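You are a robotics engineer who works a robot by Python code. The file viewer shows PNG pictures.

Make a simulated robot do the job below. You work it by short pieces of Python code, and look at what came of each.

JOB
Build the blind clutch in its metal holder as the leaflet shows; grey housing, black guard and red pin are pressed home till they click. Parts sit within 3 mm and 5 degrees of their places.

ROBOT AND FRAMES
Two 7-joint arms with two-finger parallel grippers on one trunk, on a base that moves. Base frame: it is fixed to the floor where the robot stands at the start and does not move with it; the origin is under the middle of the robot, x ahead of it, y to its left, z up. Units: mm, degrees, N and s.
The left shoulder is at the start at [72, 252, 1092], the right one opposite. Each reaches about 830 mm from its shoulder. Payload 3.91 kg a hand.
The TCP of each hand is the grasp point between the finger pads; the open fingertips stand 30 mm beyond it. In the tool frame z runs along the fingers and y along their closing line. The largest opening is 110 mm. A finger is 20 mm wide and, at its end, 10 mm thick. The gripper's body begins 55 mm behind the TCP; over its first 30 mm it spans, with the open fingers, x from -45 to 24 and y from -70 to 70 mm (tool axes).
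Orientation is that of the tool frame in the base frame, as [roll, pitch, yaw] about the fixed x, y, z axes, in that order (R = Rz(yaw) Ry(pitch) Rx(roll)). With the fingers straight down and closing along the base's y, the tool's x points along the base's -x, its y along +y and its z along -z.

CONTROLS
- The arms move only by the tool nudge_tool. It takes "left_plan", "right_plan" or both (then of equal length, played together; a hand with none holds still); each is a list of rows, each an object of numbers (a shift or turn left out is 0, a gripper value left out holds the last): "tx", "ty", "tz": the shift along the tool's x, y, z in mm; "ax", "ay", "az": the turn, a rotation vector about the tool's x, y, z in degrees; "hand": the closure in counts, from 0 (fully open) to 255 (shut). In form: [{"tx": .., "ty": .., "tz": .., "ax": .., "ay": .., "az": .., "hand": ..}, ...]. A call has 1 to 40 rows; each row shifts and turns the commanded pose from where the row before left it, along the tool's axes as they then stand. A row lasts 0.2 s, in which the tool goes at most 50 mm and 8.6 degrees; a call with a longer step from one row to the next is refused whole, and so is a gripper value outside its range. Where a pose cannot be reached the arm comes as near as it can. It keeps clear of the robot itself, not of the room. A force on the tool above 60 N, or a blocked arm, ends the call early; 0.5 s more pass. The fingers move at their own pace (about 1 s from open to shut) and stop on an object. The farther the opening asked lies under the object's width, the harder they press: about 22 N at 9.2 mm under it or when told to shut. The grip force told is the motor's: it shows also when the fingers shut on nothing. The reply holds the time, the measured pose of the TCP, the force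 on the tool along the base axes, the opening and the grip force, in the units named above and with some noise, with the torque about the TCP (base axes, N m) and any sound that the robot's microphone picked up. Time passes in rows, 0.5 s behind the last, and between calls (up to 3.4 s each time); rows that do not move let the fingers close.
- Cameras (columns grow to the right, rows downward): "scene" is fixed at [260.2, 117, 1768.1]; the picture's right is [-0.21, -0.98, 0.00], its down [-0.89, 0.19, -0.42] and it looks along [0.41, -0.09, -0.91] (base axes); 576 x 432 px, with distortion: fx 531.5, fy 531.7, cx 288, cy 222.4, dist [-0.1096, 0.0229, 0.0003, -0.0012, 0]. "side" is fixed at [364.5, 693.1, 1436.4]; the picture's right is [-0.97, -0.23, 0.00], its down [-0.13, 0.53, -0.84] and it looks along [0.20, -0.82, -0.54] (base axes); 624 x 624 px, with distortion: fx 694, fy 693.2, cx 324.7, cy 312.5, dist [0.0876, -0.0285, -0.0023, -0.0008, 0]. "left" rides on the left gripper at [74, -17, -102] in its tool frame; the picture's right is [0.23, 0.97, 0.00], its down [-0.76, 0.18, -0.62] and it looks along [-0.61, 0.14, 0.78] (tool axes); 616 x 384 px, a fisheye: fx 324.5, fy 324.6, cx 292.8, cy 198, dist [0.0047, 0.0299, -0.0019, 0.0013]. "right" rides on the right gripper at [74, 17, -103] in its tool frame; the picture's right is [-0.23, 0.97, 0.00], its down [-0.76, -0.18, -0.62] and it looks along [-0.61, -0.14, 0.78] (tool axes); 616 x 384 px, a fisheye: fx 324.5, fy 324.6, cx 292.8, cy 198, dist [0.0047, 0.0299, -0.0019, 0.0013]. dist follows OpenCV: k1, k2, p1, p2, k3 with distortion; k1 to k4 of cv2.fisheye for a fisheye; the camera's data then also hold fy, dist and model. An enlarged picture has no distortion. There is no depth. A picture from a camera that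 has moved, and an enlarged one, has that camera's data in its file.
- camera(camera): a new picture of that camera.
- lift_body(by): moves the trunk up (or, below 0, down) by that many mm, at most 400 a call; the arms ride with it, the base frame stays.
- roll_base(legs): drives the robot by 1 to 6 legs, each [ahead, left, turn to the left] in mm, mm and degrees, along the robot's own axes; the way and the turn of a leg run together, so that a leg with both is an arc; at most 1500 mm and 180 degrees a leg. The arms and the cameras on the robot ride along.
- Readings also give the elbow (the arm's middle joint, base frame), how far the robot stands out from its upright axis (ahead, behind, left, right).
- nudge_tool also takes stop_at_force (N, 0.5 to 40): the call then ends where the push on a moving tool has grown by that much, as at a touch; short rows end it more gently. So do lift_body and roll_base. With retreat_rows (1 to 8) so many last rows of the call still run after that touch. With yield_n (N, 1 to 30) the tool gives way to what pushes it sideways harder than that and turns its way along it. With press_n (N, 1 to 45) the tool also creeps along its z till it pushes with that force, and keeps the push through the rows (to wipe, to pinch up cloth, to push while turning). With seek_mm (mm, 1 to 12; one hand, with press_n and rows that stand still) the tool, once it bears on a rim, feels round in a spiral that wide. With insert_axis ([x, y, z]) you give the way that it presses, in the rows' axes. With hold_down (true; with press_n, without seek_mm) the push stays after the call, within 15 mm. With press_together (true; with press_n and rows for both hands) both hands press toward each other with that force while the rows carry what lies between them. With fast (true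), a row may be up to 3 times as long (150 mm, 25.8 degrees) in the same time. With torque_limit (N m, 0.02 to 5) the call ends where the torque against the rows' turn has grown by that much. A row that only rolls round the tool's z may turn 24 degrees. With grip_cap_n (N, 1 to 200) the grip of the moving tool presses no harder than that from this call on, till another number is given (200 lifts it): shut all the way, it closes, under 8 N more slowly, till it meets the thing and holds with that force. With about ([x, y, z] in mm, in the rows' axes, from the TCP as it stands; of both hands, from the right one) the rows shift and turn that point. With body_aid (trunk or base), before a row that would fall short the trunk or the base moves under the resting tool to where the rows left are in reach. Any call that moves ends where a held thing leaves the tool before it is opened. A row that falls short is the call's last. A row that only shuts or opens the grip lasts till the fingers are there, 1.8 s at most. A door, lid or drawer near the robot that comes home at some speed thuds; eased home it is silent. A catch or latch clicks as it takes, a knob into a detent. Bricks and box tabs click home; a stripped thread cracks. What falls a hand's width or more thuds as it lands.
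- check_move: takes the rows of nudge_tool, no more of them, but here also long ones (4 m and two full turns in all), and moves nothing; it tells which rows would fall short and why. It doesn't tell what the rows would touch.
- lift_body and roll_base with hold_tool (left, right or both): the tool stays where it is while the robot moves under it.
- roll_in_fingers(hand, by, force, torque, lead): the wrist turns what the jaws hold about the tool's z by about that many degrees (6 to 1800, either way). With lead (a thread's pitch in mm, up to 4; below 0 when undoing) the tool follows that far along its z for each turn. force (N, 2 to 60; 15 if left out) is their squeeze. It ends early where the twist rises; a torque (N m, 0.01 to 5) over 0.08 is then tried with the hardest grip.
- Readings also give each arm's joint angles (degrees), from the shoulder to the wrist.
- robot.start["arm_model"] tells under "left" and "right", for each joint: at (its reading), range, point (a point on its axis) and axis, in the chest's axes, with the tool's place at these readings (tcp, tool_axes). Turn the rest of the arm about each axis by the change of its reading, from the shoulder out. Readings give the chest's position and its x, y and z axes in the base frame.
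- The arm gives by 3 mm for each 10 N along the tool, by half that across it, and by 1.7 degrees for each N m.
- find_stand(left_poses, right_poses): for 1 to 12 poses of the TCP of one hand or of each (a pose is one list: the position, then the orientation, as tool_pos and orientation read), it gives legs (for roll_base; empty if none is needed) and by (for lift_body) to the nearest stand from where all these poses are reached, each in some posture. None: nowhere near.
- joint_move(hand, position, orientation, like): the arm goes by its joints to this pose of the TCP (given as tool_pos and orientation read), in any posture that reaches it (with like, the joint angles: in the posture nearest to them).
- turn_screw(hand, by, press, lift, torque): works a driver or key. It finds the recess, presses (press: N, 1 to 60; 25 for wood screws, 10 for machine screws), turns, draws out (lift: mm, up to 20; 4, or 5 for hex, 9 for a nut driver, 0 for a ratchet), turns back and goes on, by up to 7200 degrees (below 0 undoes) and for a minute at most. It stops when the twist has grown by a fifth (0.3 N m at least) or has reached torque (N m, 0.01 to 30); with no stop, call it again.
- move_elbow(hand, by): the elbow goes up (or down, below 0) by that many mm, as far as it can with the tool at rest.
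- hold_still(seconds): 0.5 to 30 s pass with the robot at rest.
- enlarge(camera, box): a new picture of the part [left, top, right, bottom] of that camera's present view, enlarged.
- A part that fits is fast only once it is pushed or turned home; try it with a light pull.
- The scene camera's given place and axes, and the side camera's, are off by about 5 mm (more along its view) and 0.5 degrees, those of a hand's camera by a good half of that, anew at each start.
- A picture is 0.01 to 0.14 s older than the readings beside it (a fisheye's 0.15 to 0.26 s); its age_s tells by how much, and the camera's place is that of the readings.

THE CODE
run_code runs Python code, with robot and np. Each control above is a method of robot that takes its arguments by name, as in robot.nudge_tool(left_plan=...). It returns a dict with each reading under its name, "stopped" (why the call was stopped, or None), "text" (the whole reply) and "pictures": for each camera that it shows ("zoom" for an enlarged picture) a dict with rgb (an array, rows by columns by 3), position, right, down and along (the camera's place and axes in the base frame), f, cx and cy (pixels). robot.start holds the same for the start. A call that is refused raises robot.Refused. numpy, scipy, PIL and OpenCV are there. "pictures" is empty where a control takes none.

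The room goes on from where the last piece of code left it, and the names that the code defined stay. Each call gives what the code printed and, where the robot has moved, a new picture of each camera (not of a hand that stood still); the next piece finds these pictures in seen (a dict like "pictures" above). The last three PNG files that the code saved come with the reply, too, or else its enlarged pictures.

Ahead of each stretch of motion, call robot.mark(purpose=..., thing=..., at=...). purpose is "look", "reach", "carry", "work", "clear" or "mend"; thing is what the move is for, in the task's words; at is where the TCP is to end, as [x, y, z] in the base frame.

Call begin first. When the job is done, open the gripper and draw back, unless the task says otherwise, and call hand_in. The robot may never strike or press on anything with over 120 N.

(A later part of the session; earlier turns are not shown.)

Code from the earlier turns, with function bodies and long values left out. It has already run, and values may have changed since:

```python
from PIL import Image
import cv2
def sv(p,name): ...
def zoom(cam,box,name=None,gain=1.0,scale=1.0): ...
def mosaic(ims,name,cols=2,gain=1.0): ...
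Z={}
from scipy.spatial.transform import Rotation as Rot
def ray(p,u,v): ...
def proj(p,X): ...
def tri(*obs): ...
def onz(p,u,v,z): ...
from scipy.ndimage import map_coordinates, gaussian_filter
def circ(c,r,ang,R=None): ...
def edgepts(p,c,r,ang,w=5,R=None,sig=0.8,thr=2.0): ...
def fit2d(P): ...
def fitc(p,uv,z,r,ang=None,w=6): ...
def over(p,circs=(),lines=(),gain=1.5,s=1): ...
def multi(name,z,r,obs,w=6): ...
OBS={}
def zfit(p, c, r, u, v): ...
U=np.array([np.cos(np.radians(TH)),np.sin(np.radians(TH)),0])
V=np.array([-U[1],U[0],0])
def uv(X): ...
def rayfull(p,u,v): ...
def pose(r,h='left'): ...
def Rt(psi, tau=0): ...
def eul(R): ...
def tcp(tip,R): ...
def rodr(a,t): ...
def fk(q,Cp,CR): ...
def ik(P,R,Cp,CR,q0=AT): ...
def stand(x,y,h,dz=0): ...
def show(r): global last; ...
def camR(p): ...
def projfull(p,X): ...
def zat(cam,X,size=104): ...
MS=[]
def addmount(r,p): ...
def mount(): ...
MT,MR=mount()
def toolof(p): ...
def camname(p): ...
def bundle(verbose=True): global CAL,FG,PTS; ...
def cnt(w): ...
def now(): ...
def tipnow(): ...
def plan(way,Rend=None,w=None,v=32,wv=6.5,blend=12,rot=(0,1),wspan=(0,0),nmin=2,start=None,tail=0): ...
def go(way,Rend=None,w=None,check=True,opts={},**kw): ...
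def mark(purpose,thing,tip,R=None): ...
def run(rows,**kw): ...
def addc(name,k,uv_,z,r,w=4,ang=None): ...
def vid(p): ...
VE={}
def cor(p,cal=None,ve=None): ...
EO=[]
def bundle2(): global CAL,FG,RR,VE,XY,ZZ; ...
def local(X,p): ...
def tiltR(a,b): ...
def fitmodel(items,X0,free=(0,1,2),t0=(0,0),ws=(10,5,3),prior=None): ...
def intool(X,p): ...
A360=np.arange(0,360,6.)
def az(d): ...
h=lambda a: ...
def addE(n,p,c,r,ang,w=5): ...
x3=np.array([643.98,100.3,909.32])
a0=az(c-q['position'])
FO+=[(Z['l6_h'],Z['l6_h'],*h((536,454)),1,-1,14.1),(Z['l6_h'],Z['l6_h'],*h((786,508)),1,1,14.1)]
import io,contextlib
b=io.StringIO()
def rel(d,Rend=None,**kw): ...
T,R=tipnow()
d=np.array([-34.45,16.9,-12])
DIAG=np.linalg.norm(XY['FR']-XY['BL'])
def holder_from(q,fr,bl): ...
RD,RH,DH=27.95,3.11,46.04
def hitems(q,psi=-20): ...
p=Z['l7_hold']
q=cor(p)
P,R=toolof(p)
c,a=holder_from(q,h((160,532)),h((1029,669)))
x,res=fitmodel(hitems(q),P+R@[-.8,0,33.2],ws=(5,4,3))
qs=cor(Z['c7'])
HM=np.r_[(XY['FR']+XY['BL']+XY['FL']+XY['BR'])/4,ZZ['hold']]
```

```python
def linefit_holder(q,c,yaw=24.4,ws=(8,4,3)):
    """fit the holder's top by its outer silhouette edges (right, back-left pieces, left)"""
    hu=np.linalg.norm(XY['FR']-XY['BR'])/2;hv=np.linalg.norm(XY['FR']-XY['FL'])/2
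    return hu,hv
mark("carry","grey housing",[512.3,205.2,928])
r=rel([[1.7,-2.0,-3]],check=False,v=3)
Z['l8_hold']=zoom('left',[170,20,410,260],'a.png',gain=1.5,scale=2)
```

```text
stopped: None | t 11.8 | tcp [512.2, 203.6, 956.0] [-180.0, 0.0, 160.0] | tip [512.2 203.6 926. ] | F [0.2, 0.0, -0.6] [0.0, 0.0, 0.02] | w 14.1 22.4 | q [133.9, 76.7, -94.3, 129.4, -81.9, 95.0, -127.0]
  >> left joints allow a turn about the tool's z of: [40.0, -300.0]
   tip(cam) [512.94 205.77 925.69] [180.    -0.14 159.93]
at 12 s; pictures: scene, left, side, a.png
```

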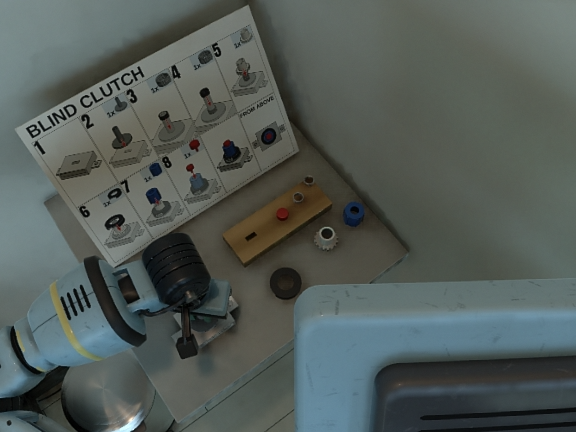

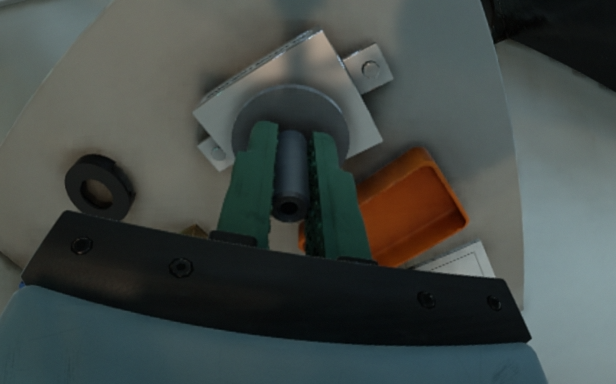

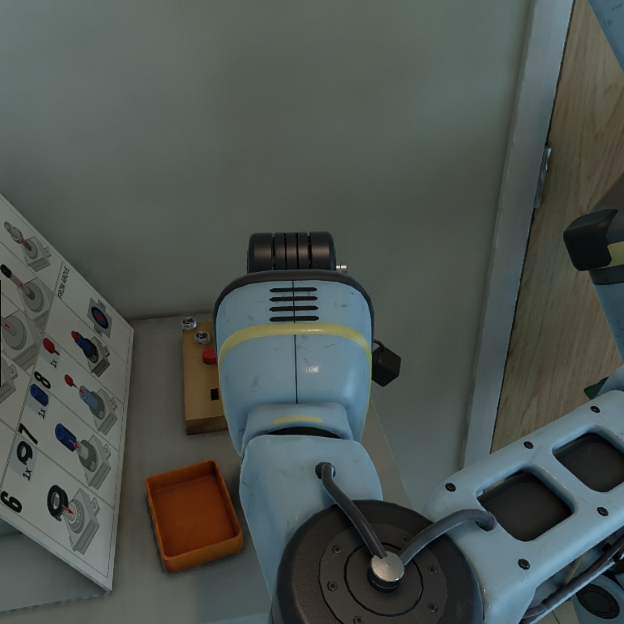

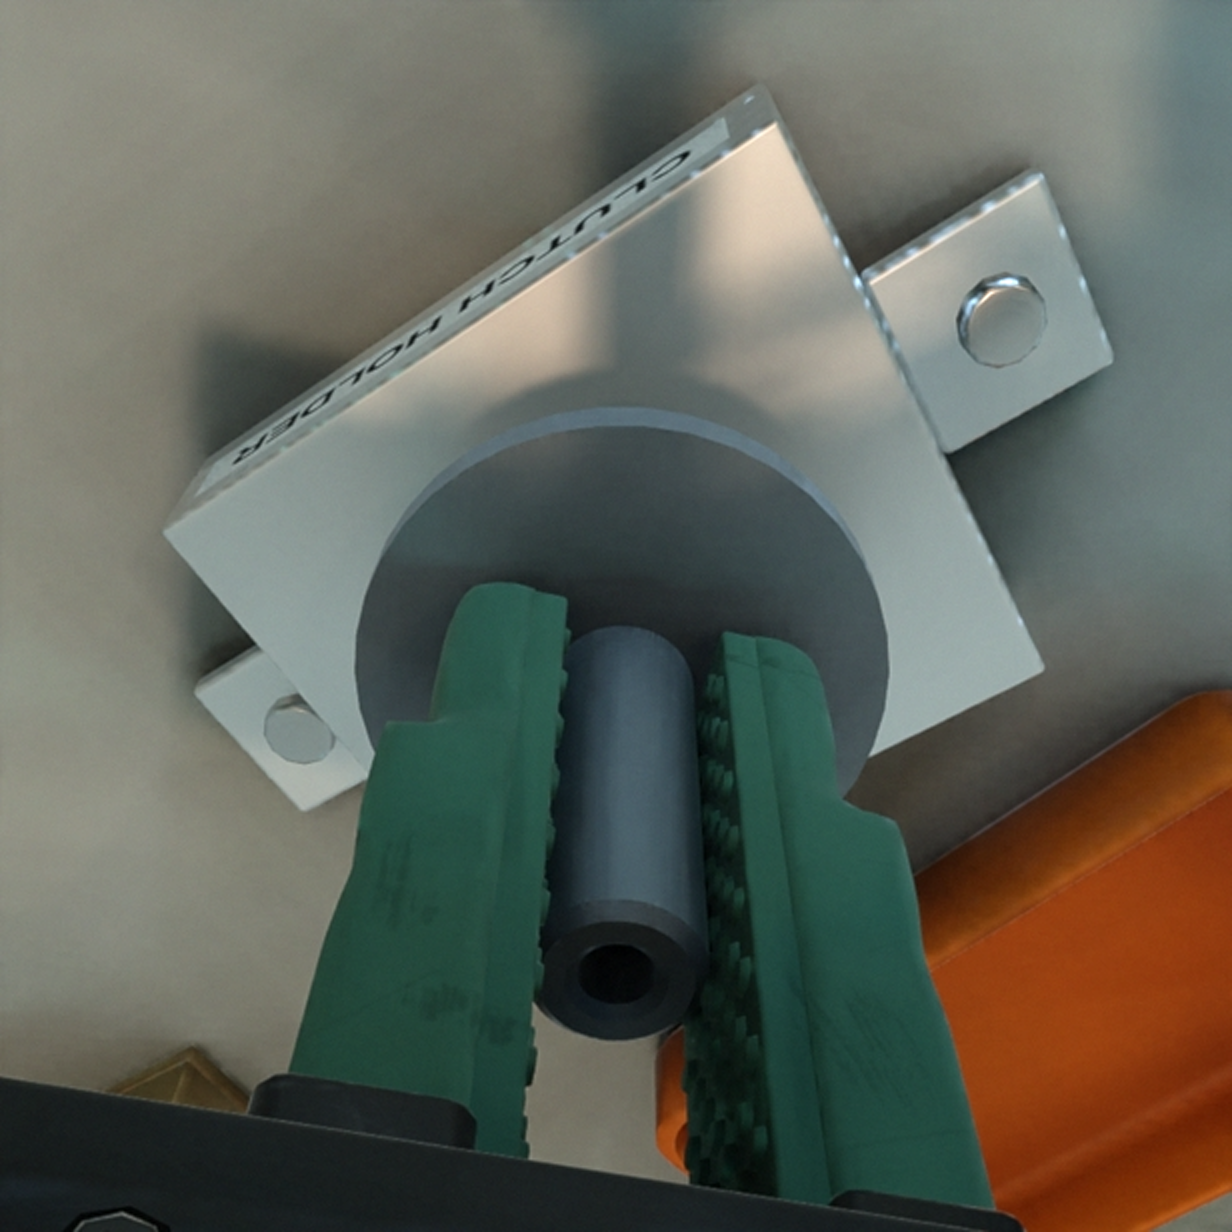

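```python
p=Z['l8_hold'];q=cor(p);P,R=toolof(p)
c,a=holder_from(q,h((162,531)),h((1046,668)));print(c,a,onz(q,*h((778,120)),c[2])-c,XY['FL']-(XY['FR']+XY['BL'])/2)
x,res=fitmodel(hitems(q),P+R@[-.8,0,33.2],ws=(5,4,3));print(x,res,intool(x[:3],p),'offset',c-x[:3],R.T@(c-x[:3]))
# holder in the tool frame in the last three views, with the commanded orientation
def cmdview(p,T,R):
    """the hand picture, placed by the commanded pose (fingertips' middle T, orientation R) instead of the noisy reading"""
    q=dict(p);q['position']=T-30*R[:,2]+R@MT;q['right'],q['down'],q['along']=(R@MR).T;return cor(q)
for k,fr,bl in [('l6_hold',(108,278),(1107,466)),('l7_hold',(160,532),(1029,669)),('l8_hold',(162,531),(1046,668))]:
    print(k,holder_from(cmdview(Z[k],np.array([0,0,930.]),Rt(-20)),h(fr),h(bl)))
print(np.array([m[0] for m in MS]),np.mean([m[0] for m in MS],0),MT)
print(np.array([np.degrees(Rot.from_matrix(m[1]@MR.T).as_rotvec()) for m in MS]))
```

```text
[514.17 204.64 900.27] 0.17551245225998002 [-47.67  21.63   0.  ] [-48.03  21.58]
[513.75 205.27 922.52   0.     0.  ] [(44, -0.01, 0.04), (23, 0.04, 0.04), (60, 0.0, 0.05)] [-0.94 -0.2  33.17] offset [  0.43  -0.63 -22.25] [-0.67 -0.44 22.25]
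l6_hold (array([-33.69,  16.46, 888.89]), np.float64(-0.01059447000098146))
l7_hold (array([  2.53,  -2.52, 901.95]), np.float64(0.07789366494338879))
l8_hold (array([  1.28,  -1.16, 904.59]), np.float64(0.25066250532526624))
[[  73.13  -16.37 -102.7 ]
 [  74.    -17.14 -101.8 ]
 [  74.06  -16.1  -104.3 ]
 [  73.73  -16.41 -101.4 ]
 [  74.64  -16.06 -103.33]
 [  73.44  -15.45 -101.5 ]
 [  73.33  -16.75 -101.23]
 [  75.24  -15.79 -103.3 ]
 [  73.47  -14.5  -102.2 ]] [  73.89  -16.06 -102.42] [  73.73  -16.88 -102.33]
[[-0.05  0.02  0.06]
 [ 0.05 -0.02 -0.06]
 [ 0.05  0.15  0.05]
 [-0.01  0.01 -0.  ]
 [-0.12  0.15  0.09]
 [-0.06 -0.02  0.06]
 [-0.09  0.19  0.07]
 [-0.01  0.03  0.08]
 [-0.    0.14  0.07]]
at 12 s; pictures: none, as the robot has not moved
```

```python
mark("carry","grey housing",[513,204.5,910])
r=run([{'tx':-0.55,'ty':-0.4,'tz':0.3}]+[{'tz':1.0}]*3+[{'tz':2.0}]*7,stop_at_force=6)
Z['l9_hold']=zoom('left',[170,20,410,260],'a.png',gain=1.5,scale=2)
```

```text
stopped: stopped in row 8 (left hand): the force on the tool changed by as much as was asked; the commanded pose now lies on the row's line, as far along as the tool got | t 14.0 | tcp [513.9, 205.2, 950.0] [180.0, 0.1, 159.8] | tip [513.95 205.18 920.  ] | F [0.4, -0.4, 0.7] [0.02, -0.02, -0.02] | w 14.0 22.2 | q [132.9, 76.7, -94.5, 129.5, -82.9, 94.2, -127.0]
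  >> left joints allow a turn about the tool's z of: [40.0, -300.0]
  >> stopped in row 8 (left hand): the force on the tool changed by as much as was asked; the commanded pose now lies on the row's line, as far along as the tool got
   tip(cam) [512.91 204.84 919.6 ] [180.    -0.06 159.88]
at 14 s; pictures: scene, left, side, a.png
```

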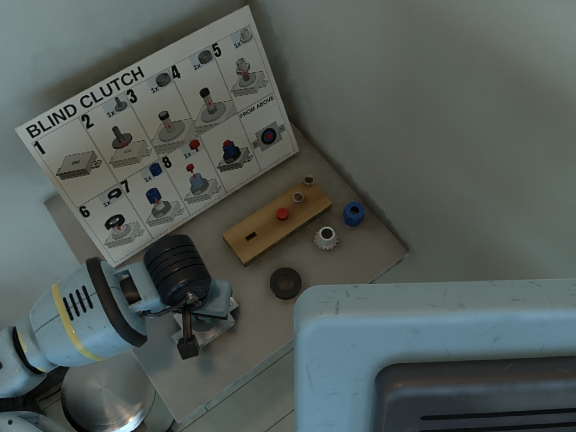

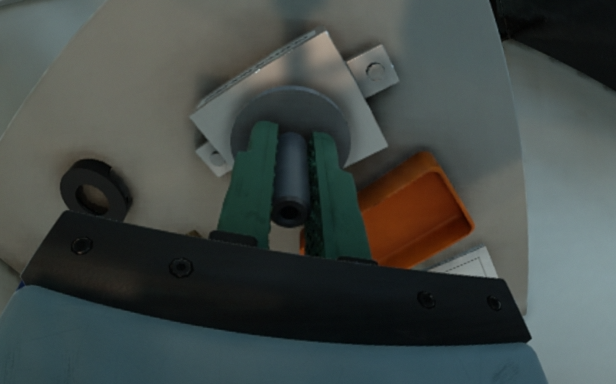

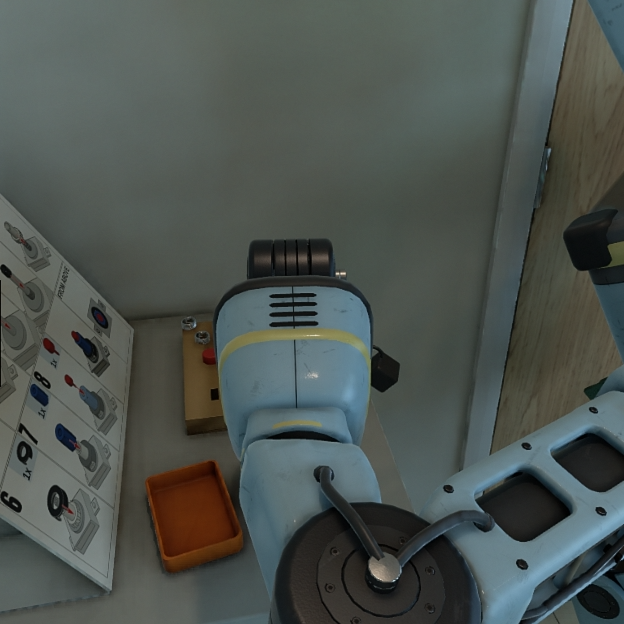

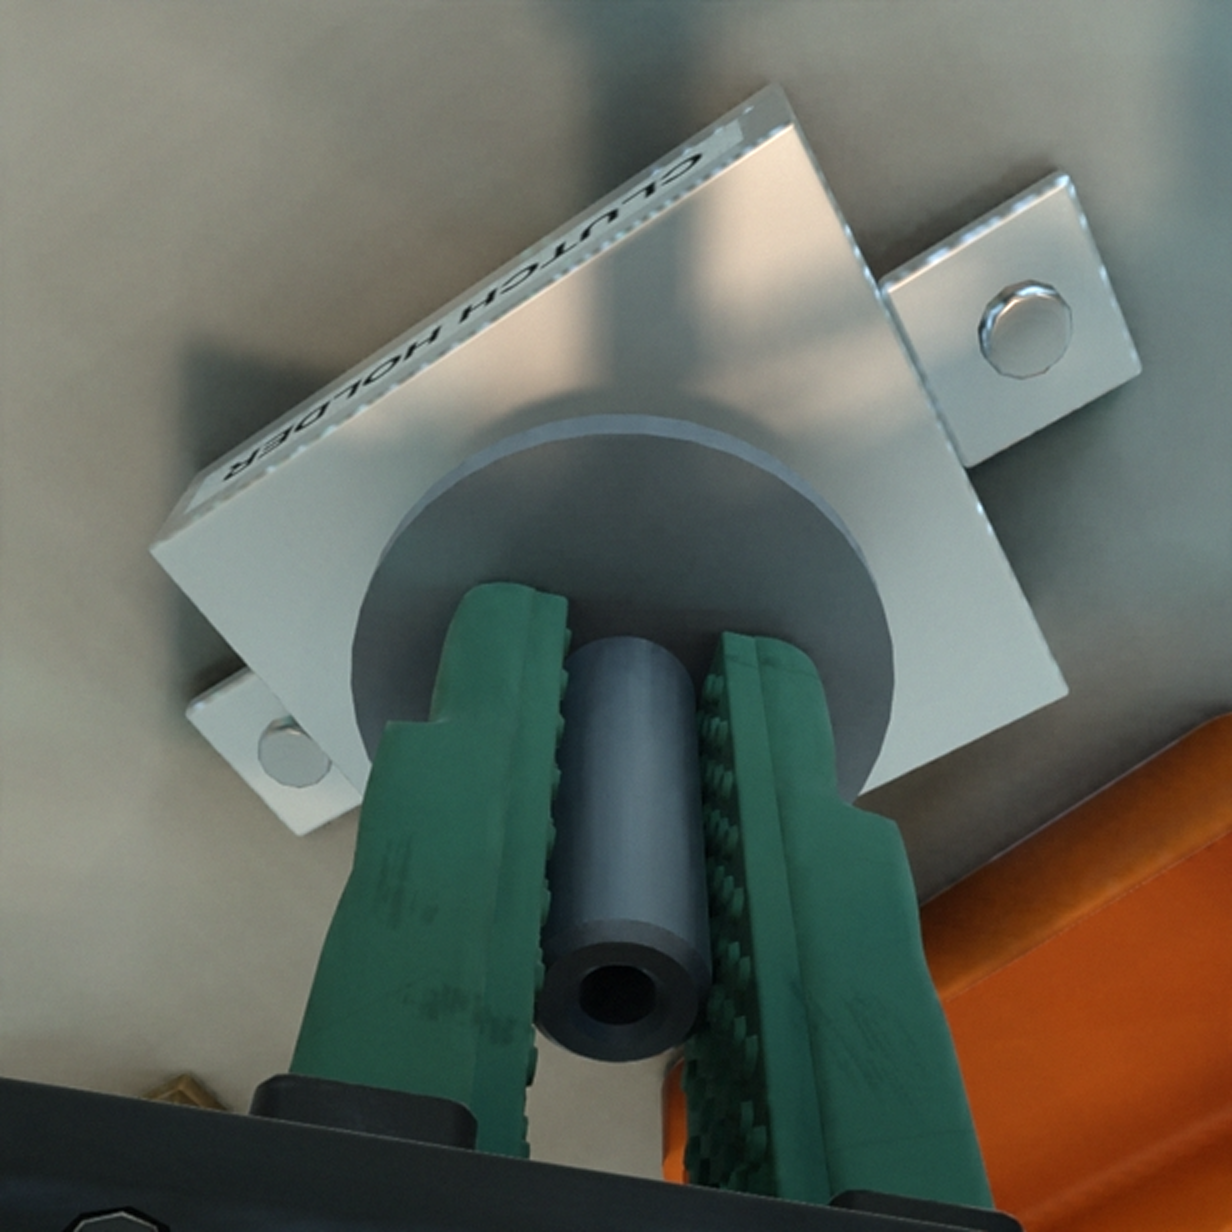

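```python
p=Z['l9_hold'];q=cmdview(p,np.array([0,0,920.]),Rt(-20.1));R=Rt(-20.1);P=np.array([0,0,950.])
c,a=holder_from(q,h((148,549)),h((1070,693)));print(c,a,onz(q,*h((795,120)),c[2])-c,XY['FL']-(XY['FR']+XY['BL'])/2)
for fr in [(0,1,2),(0,1,2,3,4)]:
    x,res=fitmodel(hitems(q),P+R@[-.8,0,30.8],free=fr,ws=(5,4,3));print(x,res,R.T@(x[:3]-P),'offset',c-x[:3],uv(c-x[:3]))
Z['c9']=zat('scene',[513,205,915],96);qs=cor(Z['c9'])
Image.fromarray(over(qs,[(HM+x[:3]-c,RD),(HM+x[:3]-c-[0,0,5],RD)],lines=[[np.r_[XY[k],ZZ['hold']] for k in ['FL','FR','BR','BL','FL']]],s=2,gain=2)).save('a.png')
Z['c9_blk']=zat('scene',[643,100,906],48);Z['s9_blk']=zat('side',[643,100,906],52)
mosaic([Z['c9_blk']['rgb'],Z['s9_blk']['rgb']],'b.png',gain=2)
print(robot.camera(camera='right')['pictures']['right']['position'])
```

```text
[  0.15  -0.19 902.65] -0.012842370517901713 [-47.74  21.68   0.  ] [-48.03  21.58]
[  0.53  -0.35 919.58   0.     0.  ] [(44, 0.0, 0.05), (23, 0.0, 0.05), (60, 0.01, 0.04)] [-0.62 -0.15 30.42] offset [ -0.38   0.16 -16.93] [ -0.28   0.3  -16.93]
[  0.51  -0.35 919.67  -0.02  -0.07] [(44, 0.0, 0.04), (23, 0.0, 0.04), (60, 0.0, 0.04)] [-0.6  -0.15 30.33] offset [ -0.36   0.16 -17.02] [ -0.26   0.3  -17.02]
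[  20.4 -204.5  722.6]
at 14 s; pictures: a.png, b.png
```

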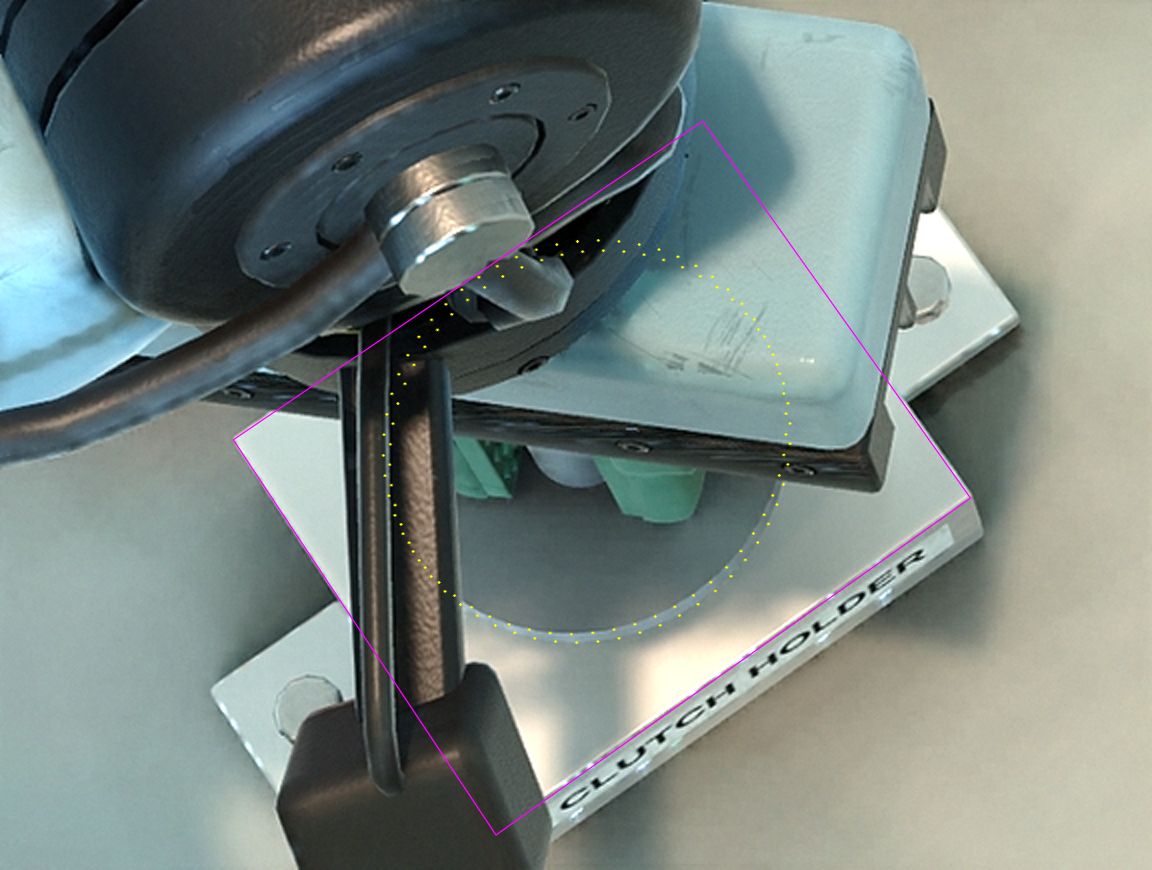

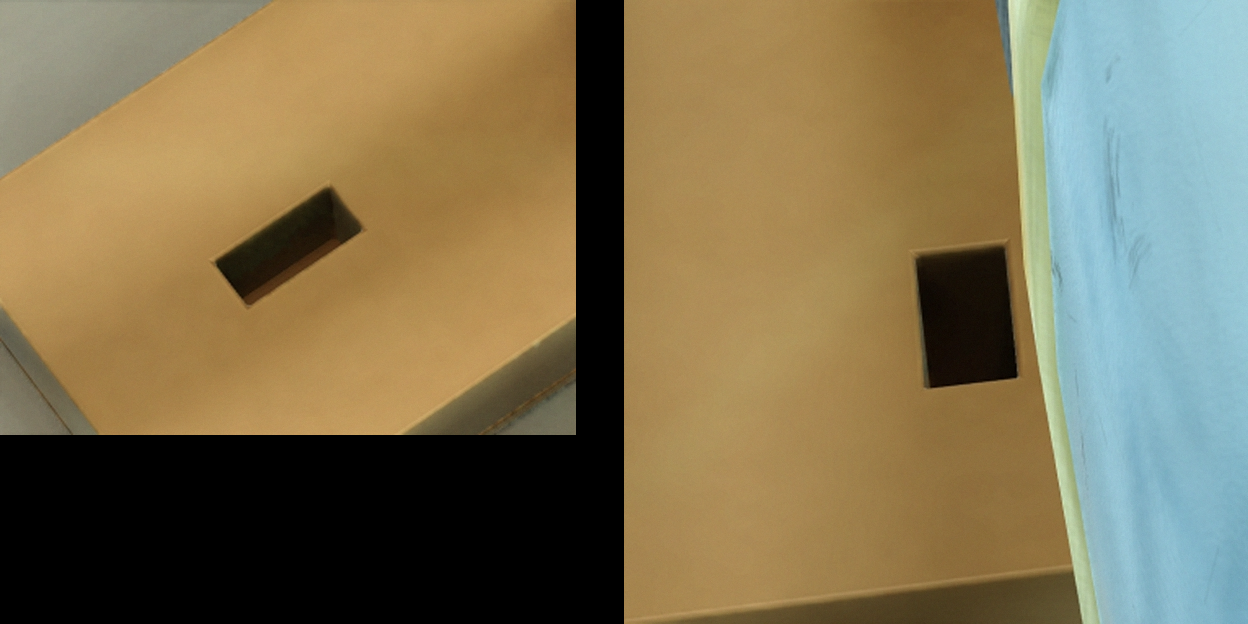

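```python
def radial(q,c,r,ang,w=3,R=None,sig=0.8):
    im=gaussian_filter(q['rgb'].astype(float),(sig,sig,0));ang=np.array(ang,float)
    sc=np.linalg.norm(c-q['position'])/q['f'];s=np.arange(-w,w+.01,.25)*sc;out=[]
    for a in ang:
        P=np.array([circ(c,r+d,np.array([a]),R)[0] for d in s]);pts=proj(q,P)
        v=np.stack([map_coordinates(im[...,k],[pts[:,1],pts[:,0]],order=1) for k in range(3)],-1)
        g=np.linalg.norm(v[2:]-v[:-2],axis=1);g=np.maximum(g-0.4*g.max(),0);out.append((g*s[1:-1]).sum()/(g.sum()+1e-9))
    return np.array(out)
def harm(ang,e,Ns):
    a=np.radians(ang);o=[]
    for N in Ns:
        A=np.c_[np.cos(N*a),np.sin(N*a),np.ones_like(a),np.cos(a),np.sin(a)];s=np.linalg.lstsq(A,e,rcond=None)[0]
        o.append((N,round(float(np.hypot(s[0],s[1])),3),round(float(np.degrees(np.arctan2(s[1],s[0]))/N%(360/N)),2)))
    return sorted(o,key=lambda t:-t[1])[:3]
Z['l9_h']=zoom('left',[225,75,355,235])
ims=[]
for k,zt in [('l2_hous',105.5),('l3_hous',35.4),('l4_hous',33.3),('l6_h',33.2),('l8_hold',33.2),('l9_h',30.4)]:
    R=Rt(-20);P=np.array([0,0,950.]);q=cmdview(Z[k],np.array([0,0,920.]),R)
    it=hitems(q) if k not in('l2_hous','l3_hous') else [(q,0,RD,160+np.r_[np.arange(-50,51,4.),np.arange(135,150,4.),np.arange(210,222,4.)]),(q,-5,RD,170+np.arange(-45,46,4.)),(q,DH,RH,A360)]
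    x,res=fitmodel(it,P+R@[-1.8 if k=='l2_hous' else -.8,0,zt],ws=(5,4,3))
    ang=170+np.arange(-55,56,.5);e=radial(q,x[:3]-[0,0,5],RD,ang)
    a2=np.arange(0,360,1.);e2=radial(q,x[:3]+[0,0,DH],RH,a2)
    print(k,R.T@(x[:3]-P),harm(ang,e,[16,18,20,24,28,30,32,36,40,48]),harm(a2,e2,[8,10,12,14,16,18,20,24]))
    u0=proj(q,x[:3]+[0,0,DH])[0];g=np.linspace(-10,10,400);G=np.array([[x[0]-b,x[1]-a,x[2]+DH+0.6] for b in g for a in g]);m=proj(q,G).reshape(400,400,2).astype(np.float32)
    im=cv2.remap(q['rgb'],m[...,0],m[...,1],cv2.INTER_CUBIC).astype(float);ims.append(np.clip(im/np.percentile(im[100:300,100:300],90)*170,0,255).astype(np.uint8))
mosaic(ims,'a.png',cols=3)
```

```text
l2_hous [ -1.77   0.31 105.6 ] [(40, 0.035, 6.31), (48, 0.01, 3.9), (30, 0.006, 3.26)] [(8, 0.005, 15.63), (12, 0.005, 3.98), (14, 0.003, 19.3)]
l3_hous [-0.82  0.22 35.31] [(40, 0.037, 6.54), (36, 0.006, 3.68), (48, 0.006, 3.2)] [(12, 0.016, 7.33), (14, 0.01, 12.04), (16, 0.009, 20.66)]
l4_hous [-0.93 -0.13 33.25] [(40, 0.037, 6.68), (36, 0.009, 4.21), (48, 0.007, 4.17)] [(12, 0.014, 16.61), (8, 0.011, 7.61), (20, 0.009, 8.45)]
l6_h [-0.91 -0.16 33.25] [(40, 0.033, 6.67), (28, 0.008, 7.59), (36, 0.007, 2.89)] [(8, 0.013, 11.97), (16, 0.01, 11.05), (14, 0.009, 1.77)]
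l8_hold [-0.95 -0.19 33.31] [(16, 0.044, 17.1), (18, 0.041, 9.03), (20, 0.04, 2.65)] [(8, 0.027, 15.26), (12, 0.012, 6.18), (10, 0.009, 26.17)]
l9_h [-0.64 -0.13 30.44] [(40, 0.034, 7.1), (36, 0.009, 3.93), (48, 0.008, 4.25)] [(8, 0.012, 14.61), (10, 0.01, 28.2), (12, 0.008, 9.08)]
at 14 s; pictures: a.png
```

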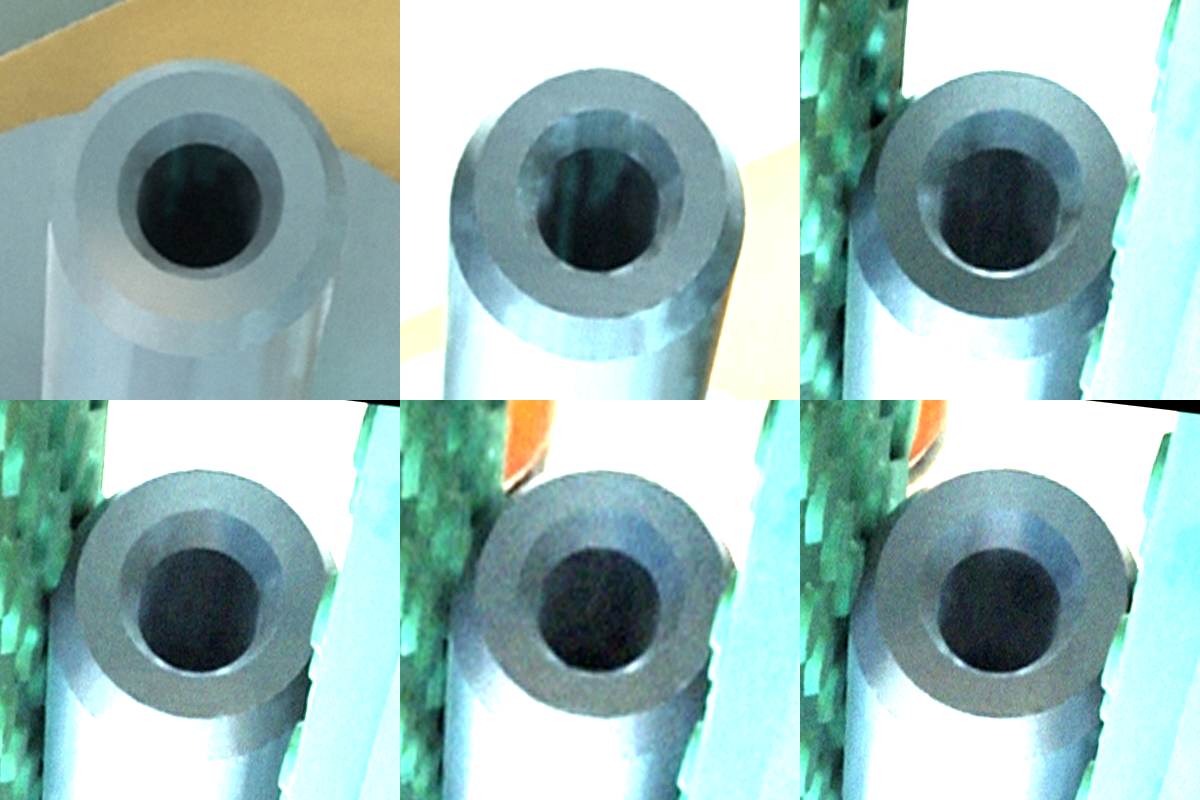

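```python
mark("work","grey housing",[513,204.5,908])
r=run([{'tx':0.5,'ty':0.05,'az':0.5},{'tz':0.5}]+[{'tz':1.0}]*3+[{'tz':1.5}]*6,stop_at_force=10)
Z['l10_hold']=zoom('left',[170,20,410,260],'a.png',gain=1.5,scale=2)
```

```text
stopped: stopped in row 8 (left hand): the force on the tool changed by as much as was asked; the commanded pose now lies on the row's line, as far along as the tool got | t 16.0 | tcp [513.9, 205.1, 949.8] [179.9, 0.1, 159.4] | tip [513.97 205.13 919.8 ] | F [0.0, 0.0, 2.1] [0.03, -0.04, 0.04] | w 14.0 22.1 | q [132.6, 76.7, -94.2, 129.5, -83.0, 94.2, -127.5]
  >> left joints allow a turn about the tool's z of: [40.0, -300.0]
  >> stopped in row 8 (left hand): the force on the tool changed by as much as was asked; the commanded pose now lies on the row's line, as far along as the tool got
   tip(cam) [513.69 205.88 918.78] [179.86   0.05 159.46]
at 16 s; pictures: scene, side, a.png
```

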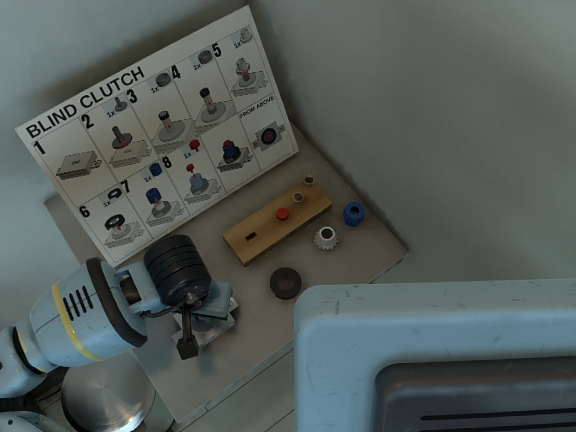

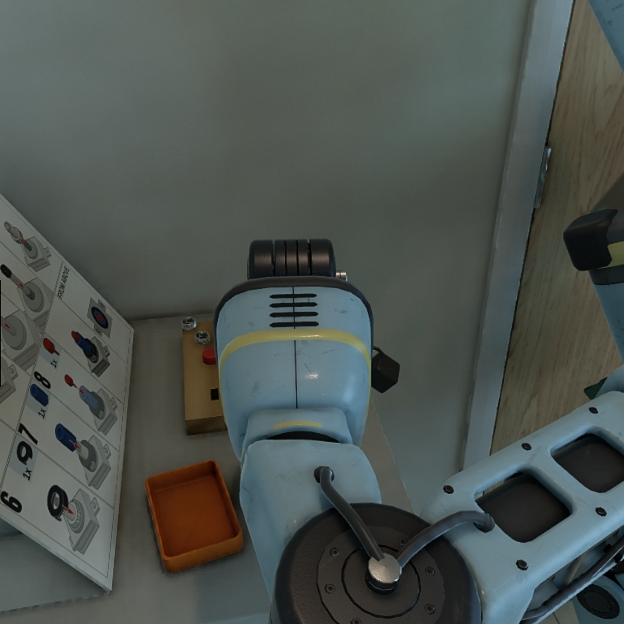

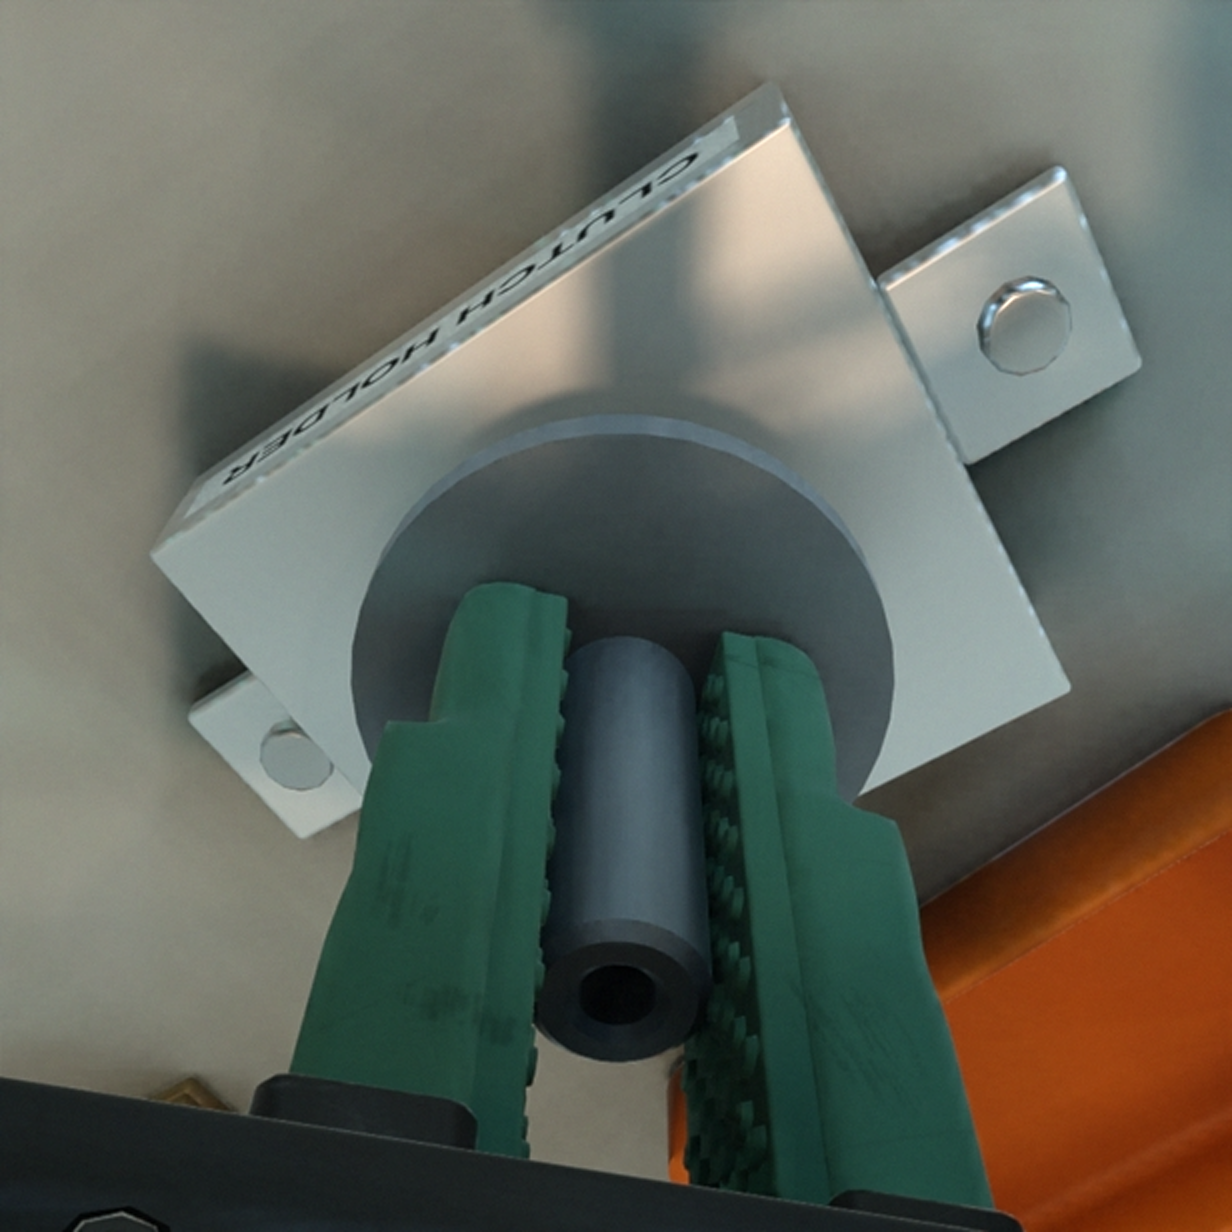

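```python
Z['c10']=zat('scene',[513,205,915],96);qs=cor(Z['c10'])
ang=np.arange(150,255,2.)
x,res=fitmodel([(qs,-5,RD,ang)],HM+[0,0,17],free=(0,1),ws=(3,2,2));print(x,res,uv(x[:3]-HM))
qh=cor(Z['c_hold']);Sx=np.array([onz(qh,*a,HM[2]) for a in [(254,223),(318,180),(335,207),(272,251)]]);print(uv(Sx.mean(0)-HM))
def ortho(q,c,half=16,n=480):
    g=np.linspace(-half,half,n);A,B=np.meshgrid(g,g);G=c-A.reshape(-1,1)*V-B.reshape(-1,1)*U;m=proj(q,G).reshape(n,n,2).astype(np.float32)
    im=cv2.remap(q['rgb'],m[...,0],m[...,1],cv2.INTER_CUBIC).astype(float);im=np.clip(im/np.percentile(im,95)*220,0,255).astype(np.uint8)
    return im
def box(im,hu,hv,half=16):
    n=im.shape[0];k=(n-1)/(2*half);im=im.copy();cv2.rectangle(im,(int(round((half-hv)*k)),int(round((half-hu)*k))),(int(round((half+hv)*k)),int(round((half+hu)*k))),(255,0,255),1);return im
q6=cmdview(Z['l6_hold'],np.array([0,0,930.]),Rt(-20));c6,_=holder_from(q6,h((108,278)),h((1107,466)))
BK=np.r_[XY['h'],ZZ['d']-5]
mosaic([box(i,4.5,10.5) for i in [ortho(qh,HM),ortho(cor(Z['s_hold']),HM),ortho(q6,c6),ortho(cor(Z['c9_blk']),BK),ortho(cor(Z['s9_blk']),BK),ortho(cor(Z['l_hold'],None,VE),HM)]],'a.png',cols=3)
p=Z['l10_hold'];R=Rt(-20.55);q=cmdview(p,np.array([0,0,920.]),R);P=np.array([0,0,950.])
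c,a=holder_from(q,h((149,554)),h((1072,689)));print(c,a)
x,res=fitmodel(hitems(q),P+R@[-.8,0,30.8],ws=(5,4,3));print(x,res,R.T@(x[:3]-P),'offset',c-x[:3],uv(c-x[:3]))
```

```text
[514.46 205.04 919.21   0.     0.  ] [(51, -0.01, 0.06)] [ 0.42 -0.24 17.  ]
[ 0.11 -0.2   0.  ]
[  0.21  -0.14 902.6 ] 0.14257785655209432
[  0.54  -0.36 919.56   0.     0.  ] [(42, 0.0, 0.05), (23, 0.01, 0.04), (60, 0.0, 0.05)] [-0.64 -0.15 30.44] offset [ -0.34   0.22 -16.96] [ -0.22   0.34 -16.96]
at 16 s; pictures: a.png
```

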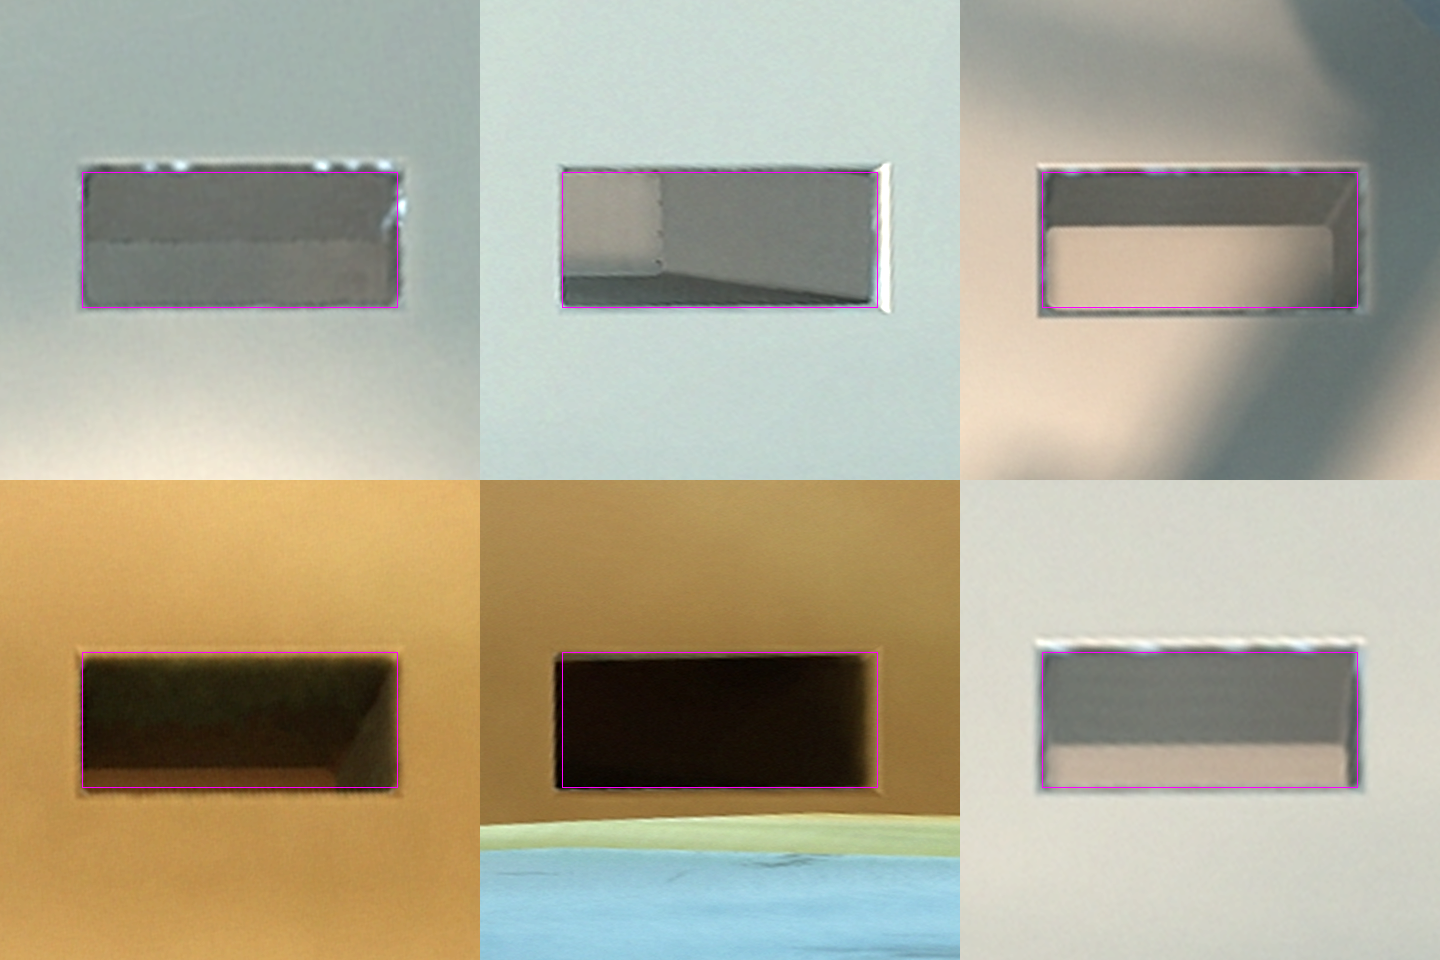

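```python
mark("work","grey housing",[513.5,205,907.5])
r=run([{'tx':0.0}]*3,press_n=30,seek_mm=1.5)
Z['l11_hold']=zoom('left',[170,20,410,260],'a.png',gain=1.5,scale=2)
```

```text
stopped: None | t 32.7 | tcp [514.2, 205.0, 947.7] [179.7, 0.0, 158.6] | tip [514.26 205.15 917.7 ] | F [1.0, 2.2, 7.0] [0.12, -0.06, -0.09] | w 14.0 21.3 | q [127.5, 76.5, -88.8, 129.5, -83.6, 95.5, -128.1]
  >> left joints allow a turn about the tool's z of: [40.0, -300.0]
  >> the left tool went since the first touch: [0.2, -0.5, -0.5]
   tip(cam) [513.74 205.26 918.62] [179.72  -0.03 158.46]
at 33 s; pictures: scene, side, a.png
```

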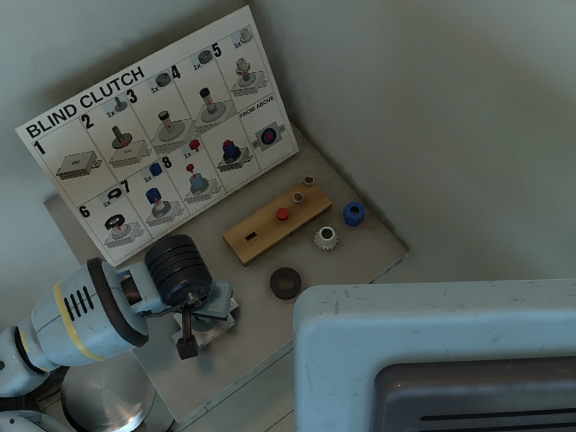

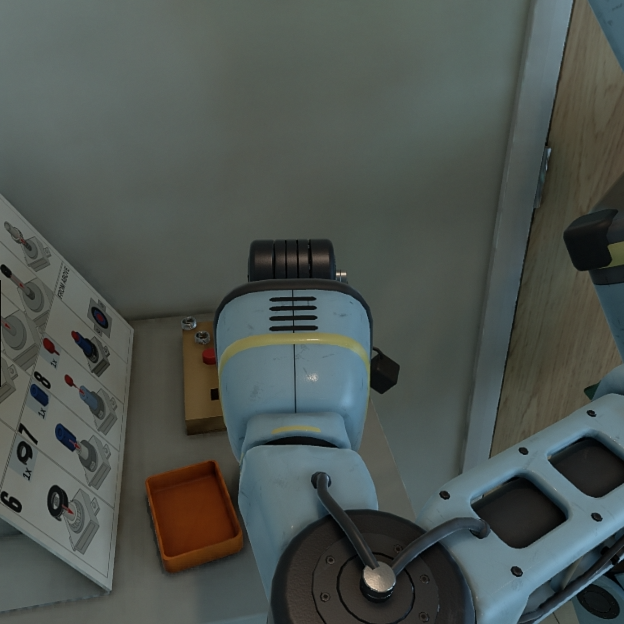

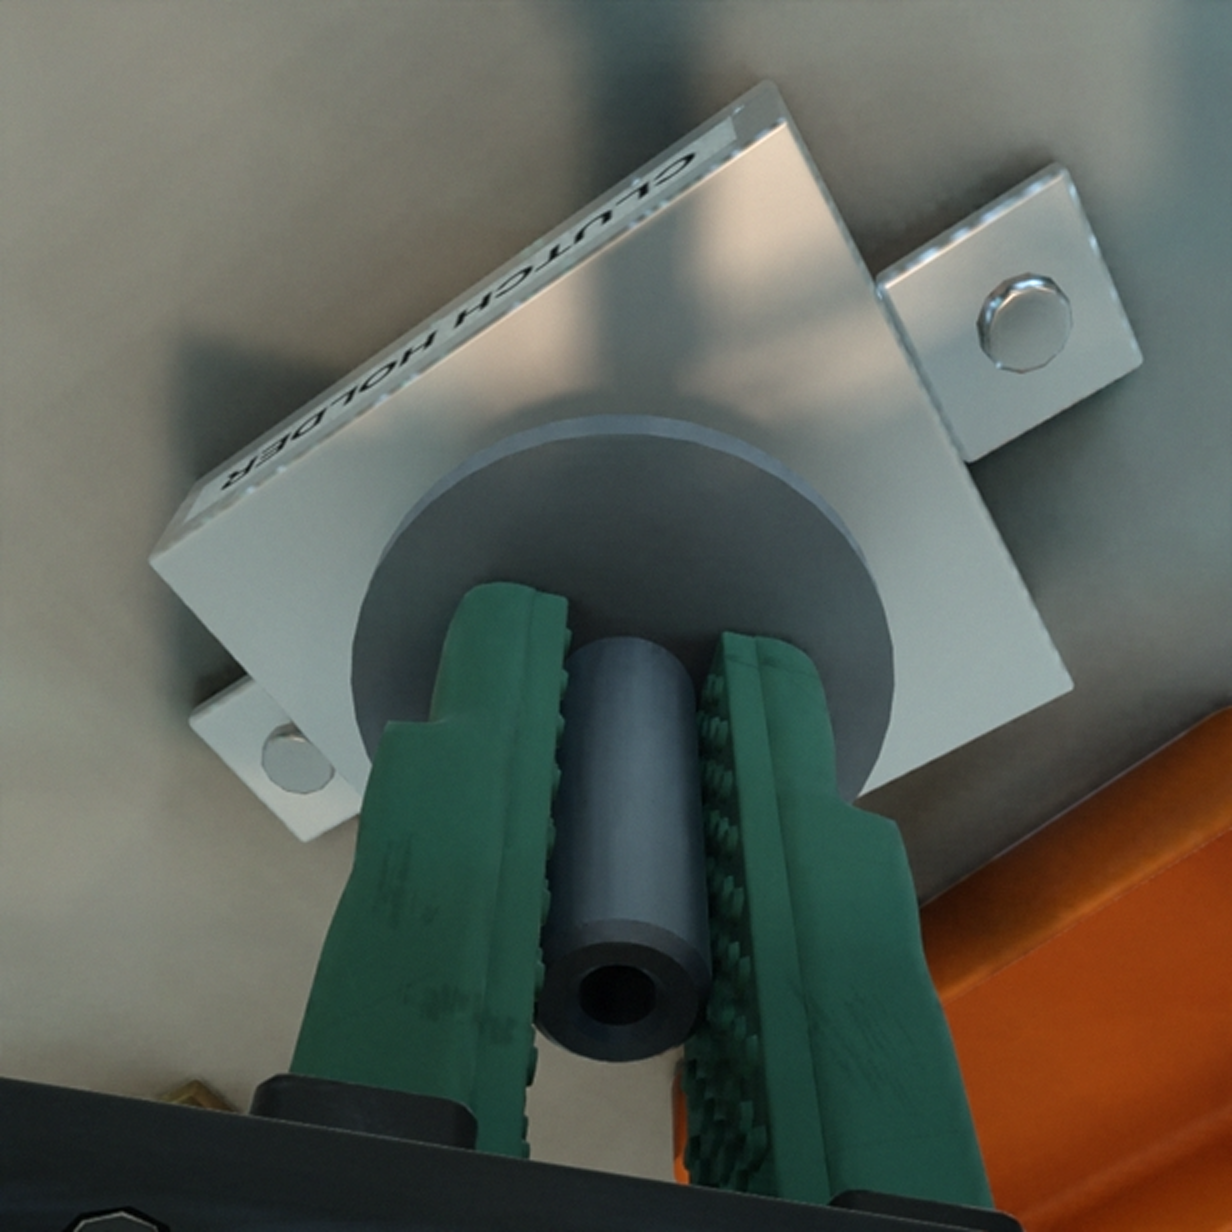

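```python
def edgeline(q,A,B,n=25,w=5,sig=0.8):
    im=gaussian_filter(q['rgb'].astype(float),(sig,sig,0));a,b=proj(q,np.array([A,B]));t=(b-a)/np.linalg.norm(b-a);nn=np.array([t[1],-t[0]]);s=np.arange(-w,w+.01,.25);out=[]
    for f in np.linspace(0,1,n):
        pts=a+(b-a)*f+s[:,None]*nn
        if pts.min()<1 or pts[:,0].max()>im.shape[1]-2 or pts[:,1].max()>im.shape[0]-2: continue
        v=np.stack([map_coordinates(im[...,k],[pts[:,1],pts[:,0]],order=1) for k in range(3)],-1);g=np.linalg.norm(v[4:]-v[:-4],axis=1);i=g.argmax()
        if 0<i<len(g)-1: out.append(pts[i+2])
    return np.array(out)
def meanR(r):
    p=robot.camera(camera='left')['pictures']['left'];return Rot.from_matrix([pose(r)[1],toolof(p)[1]]).mean().as_matrix()
def hstate(k,fr,bl,R):
    p=Z[k];q=cmdview(p,np.array([0,0,920.]),R);P=np.array([0,0,920.])-30*R[:,2]
    c,a=holder_from(q,h(fr),h(bl))
    q=cmdview(zoom('left',[225,75,355,235]),np.array([0,0,920.]),R)
    x,res=fitmodel(hitems(q),P+R@[-.7,0,30.5],free=(0,1,2,3,4),ws=(5,4,3));Rh=tiltR(*x[3:])
    ang=170+np.arange(-55,56,.5);e=radial(q,x[:3]-5*Rh[:,2],RD,ang,R=Rh)
    kb=x[:3]-17*Rh[:,2]
    print('holder',c,round(a,2),'housing',x,res,'in tool',R.T@(x[:3]-P),'\n key bottom off (u,v,z)',uv(kb-c),'phase',harm(ang,e,[40]))
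    return c-kb
d=hstate('l11_hold',(149,561),(1075,686),meanR(last))
Z['c11']=zat('scene',[513,205,915],96);qs=cor(Z['c11'])
x,res=fitmodel([(qs,-5,RD,np.arange(150,255,2.))],HM+[0,0,17],free=(0,1),ws=(3,2,2));print(x,res,uv(x[:3]-HM))
p=zoom('scene',[105,120,140,155],'a.png',gain=2);p=zoom('scene',[108,92,134,114],'b.png',gain=2)
```

```text
holder [  0.27   0.08 903.01] -0.24 housing [  0.56  -0.34 919.65   0.29  -0.22] [(44, -0.03, 0.03), (23, 0.03, 0.03), (60, 0.03, 0.03)] in tool [-0.65 -0.12 30.35] 
 key bottom off (u,v,z) [ 0.18 -0.46 -0.36] phase [(40, 0.035, 5.13)]
[514.36 204.73 919.21   0.     0.  ] [(49, -0.0, 0.06)] [ 0.2  -0.48 17.  ]
at 33 s; pictures: a.png, b.png
```

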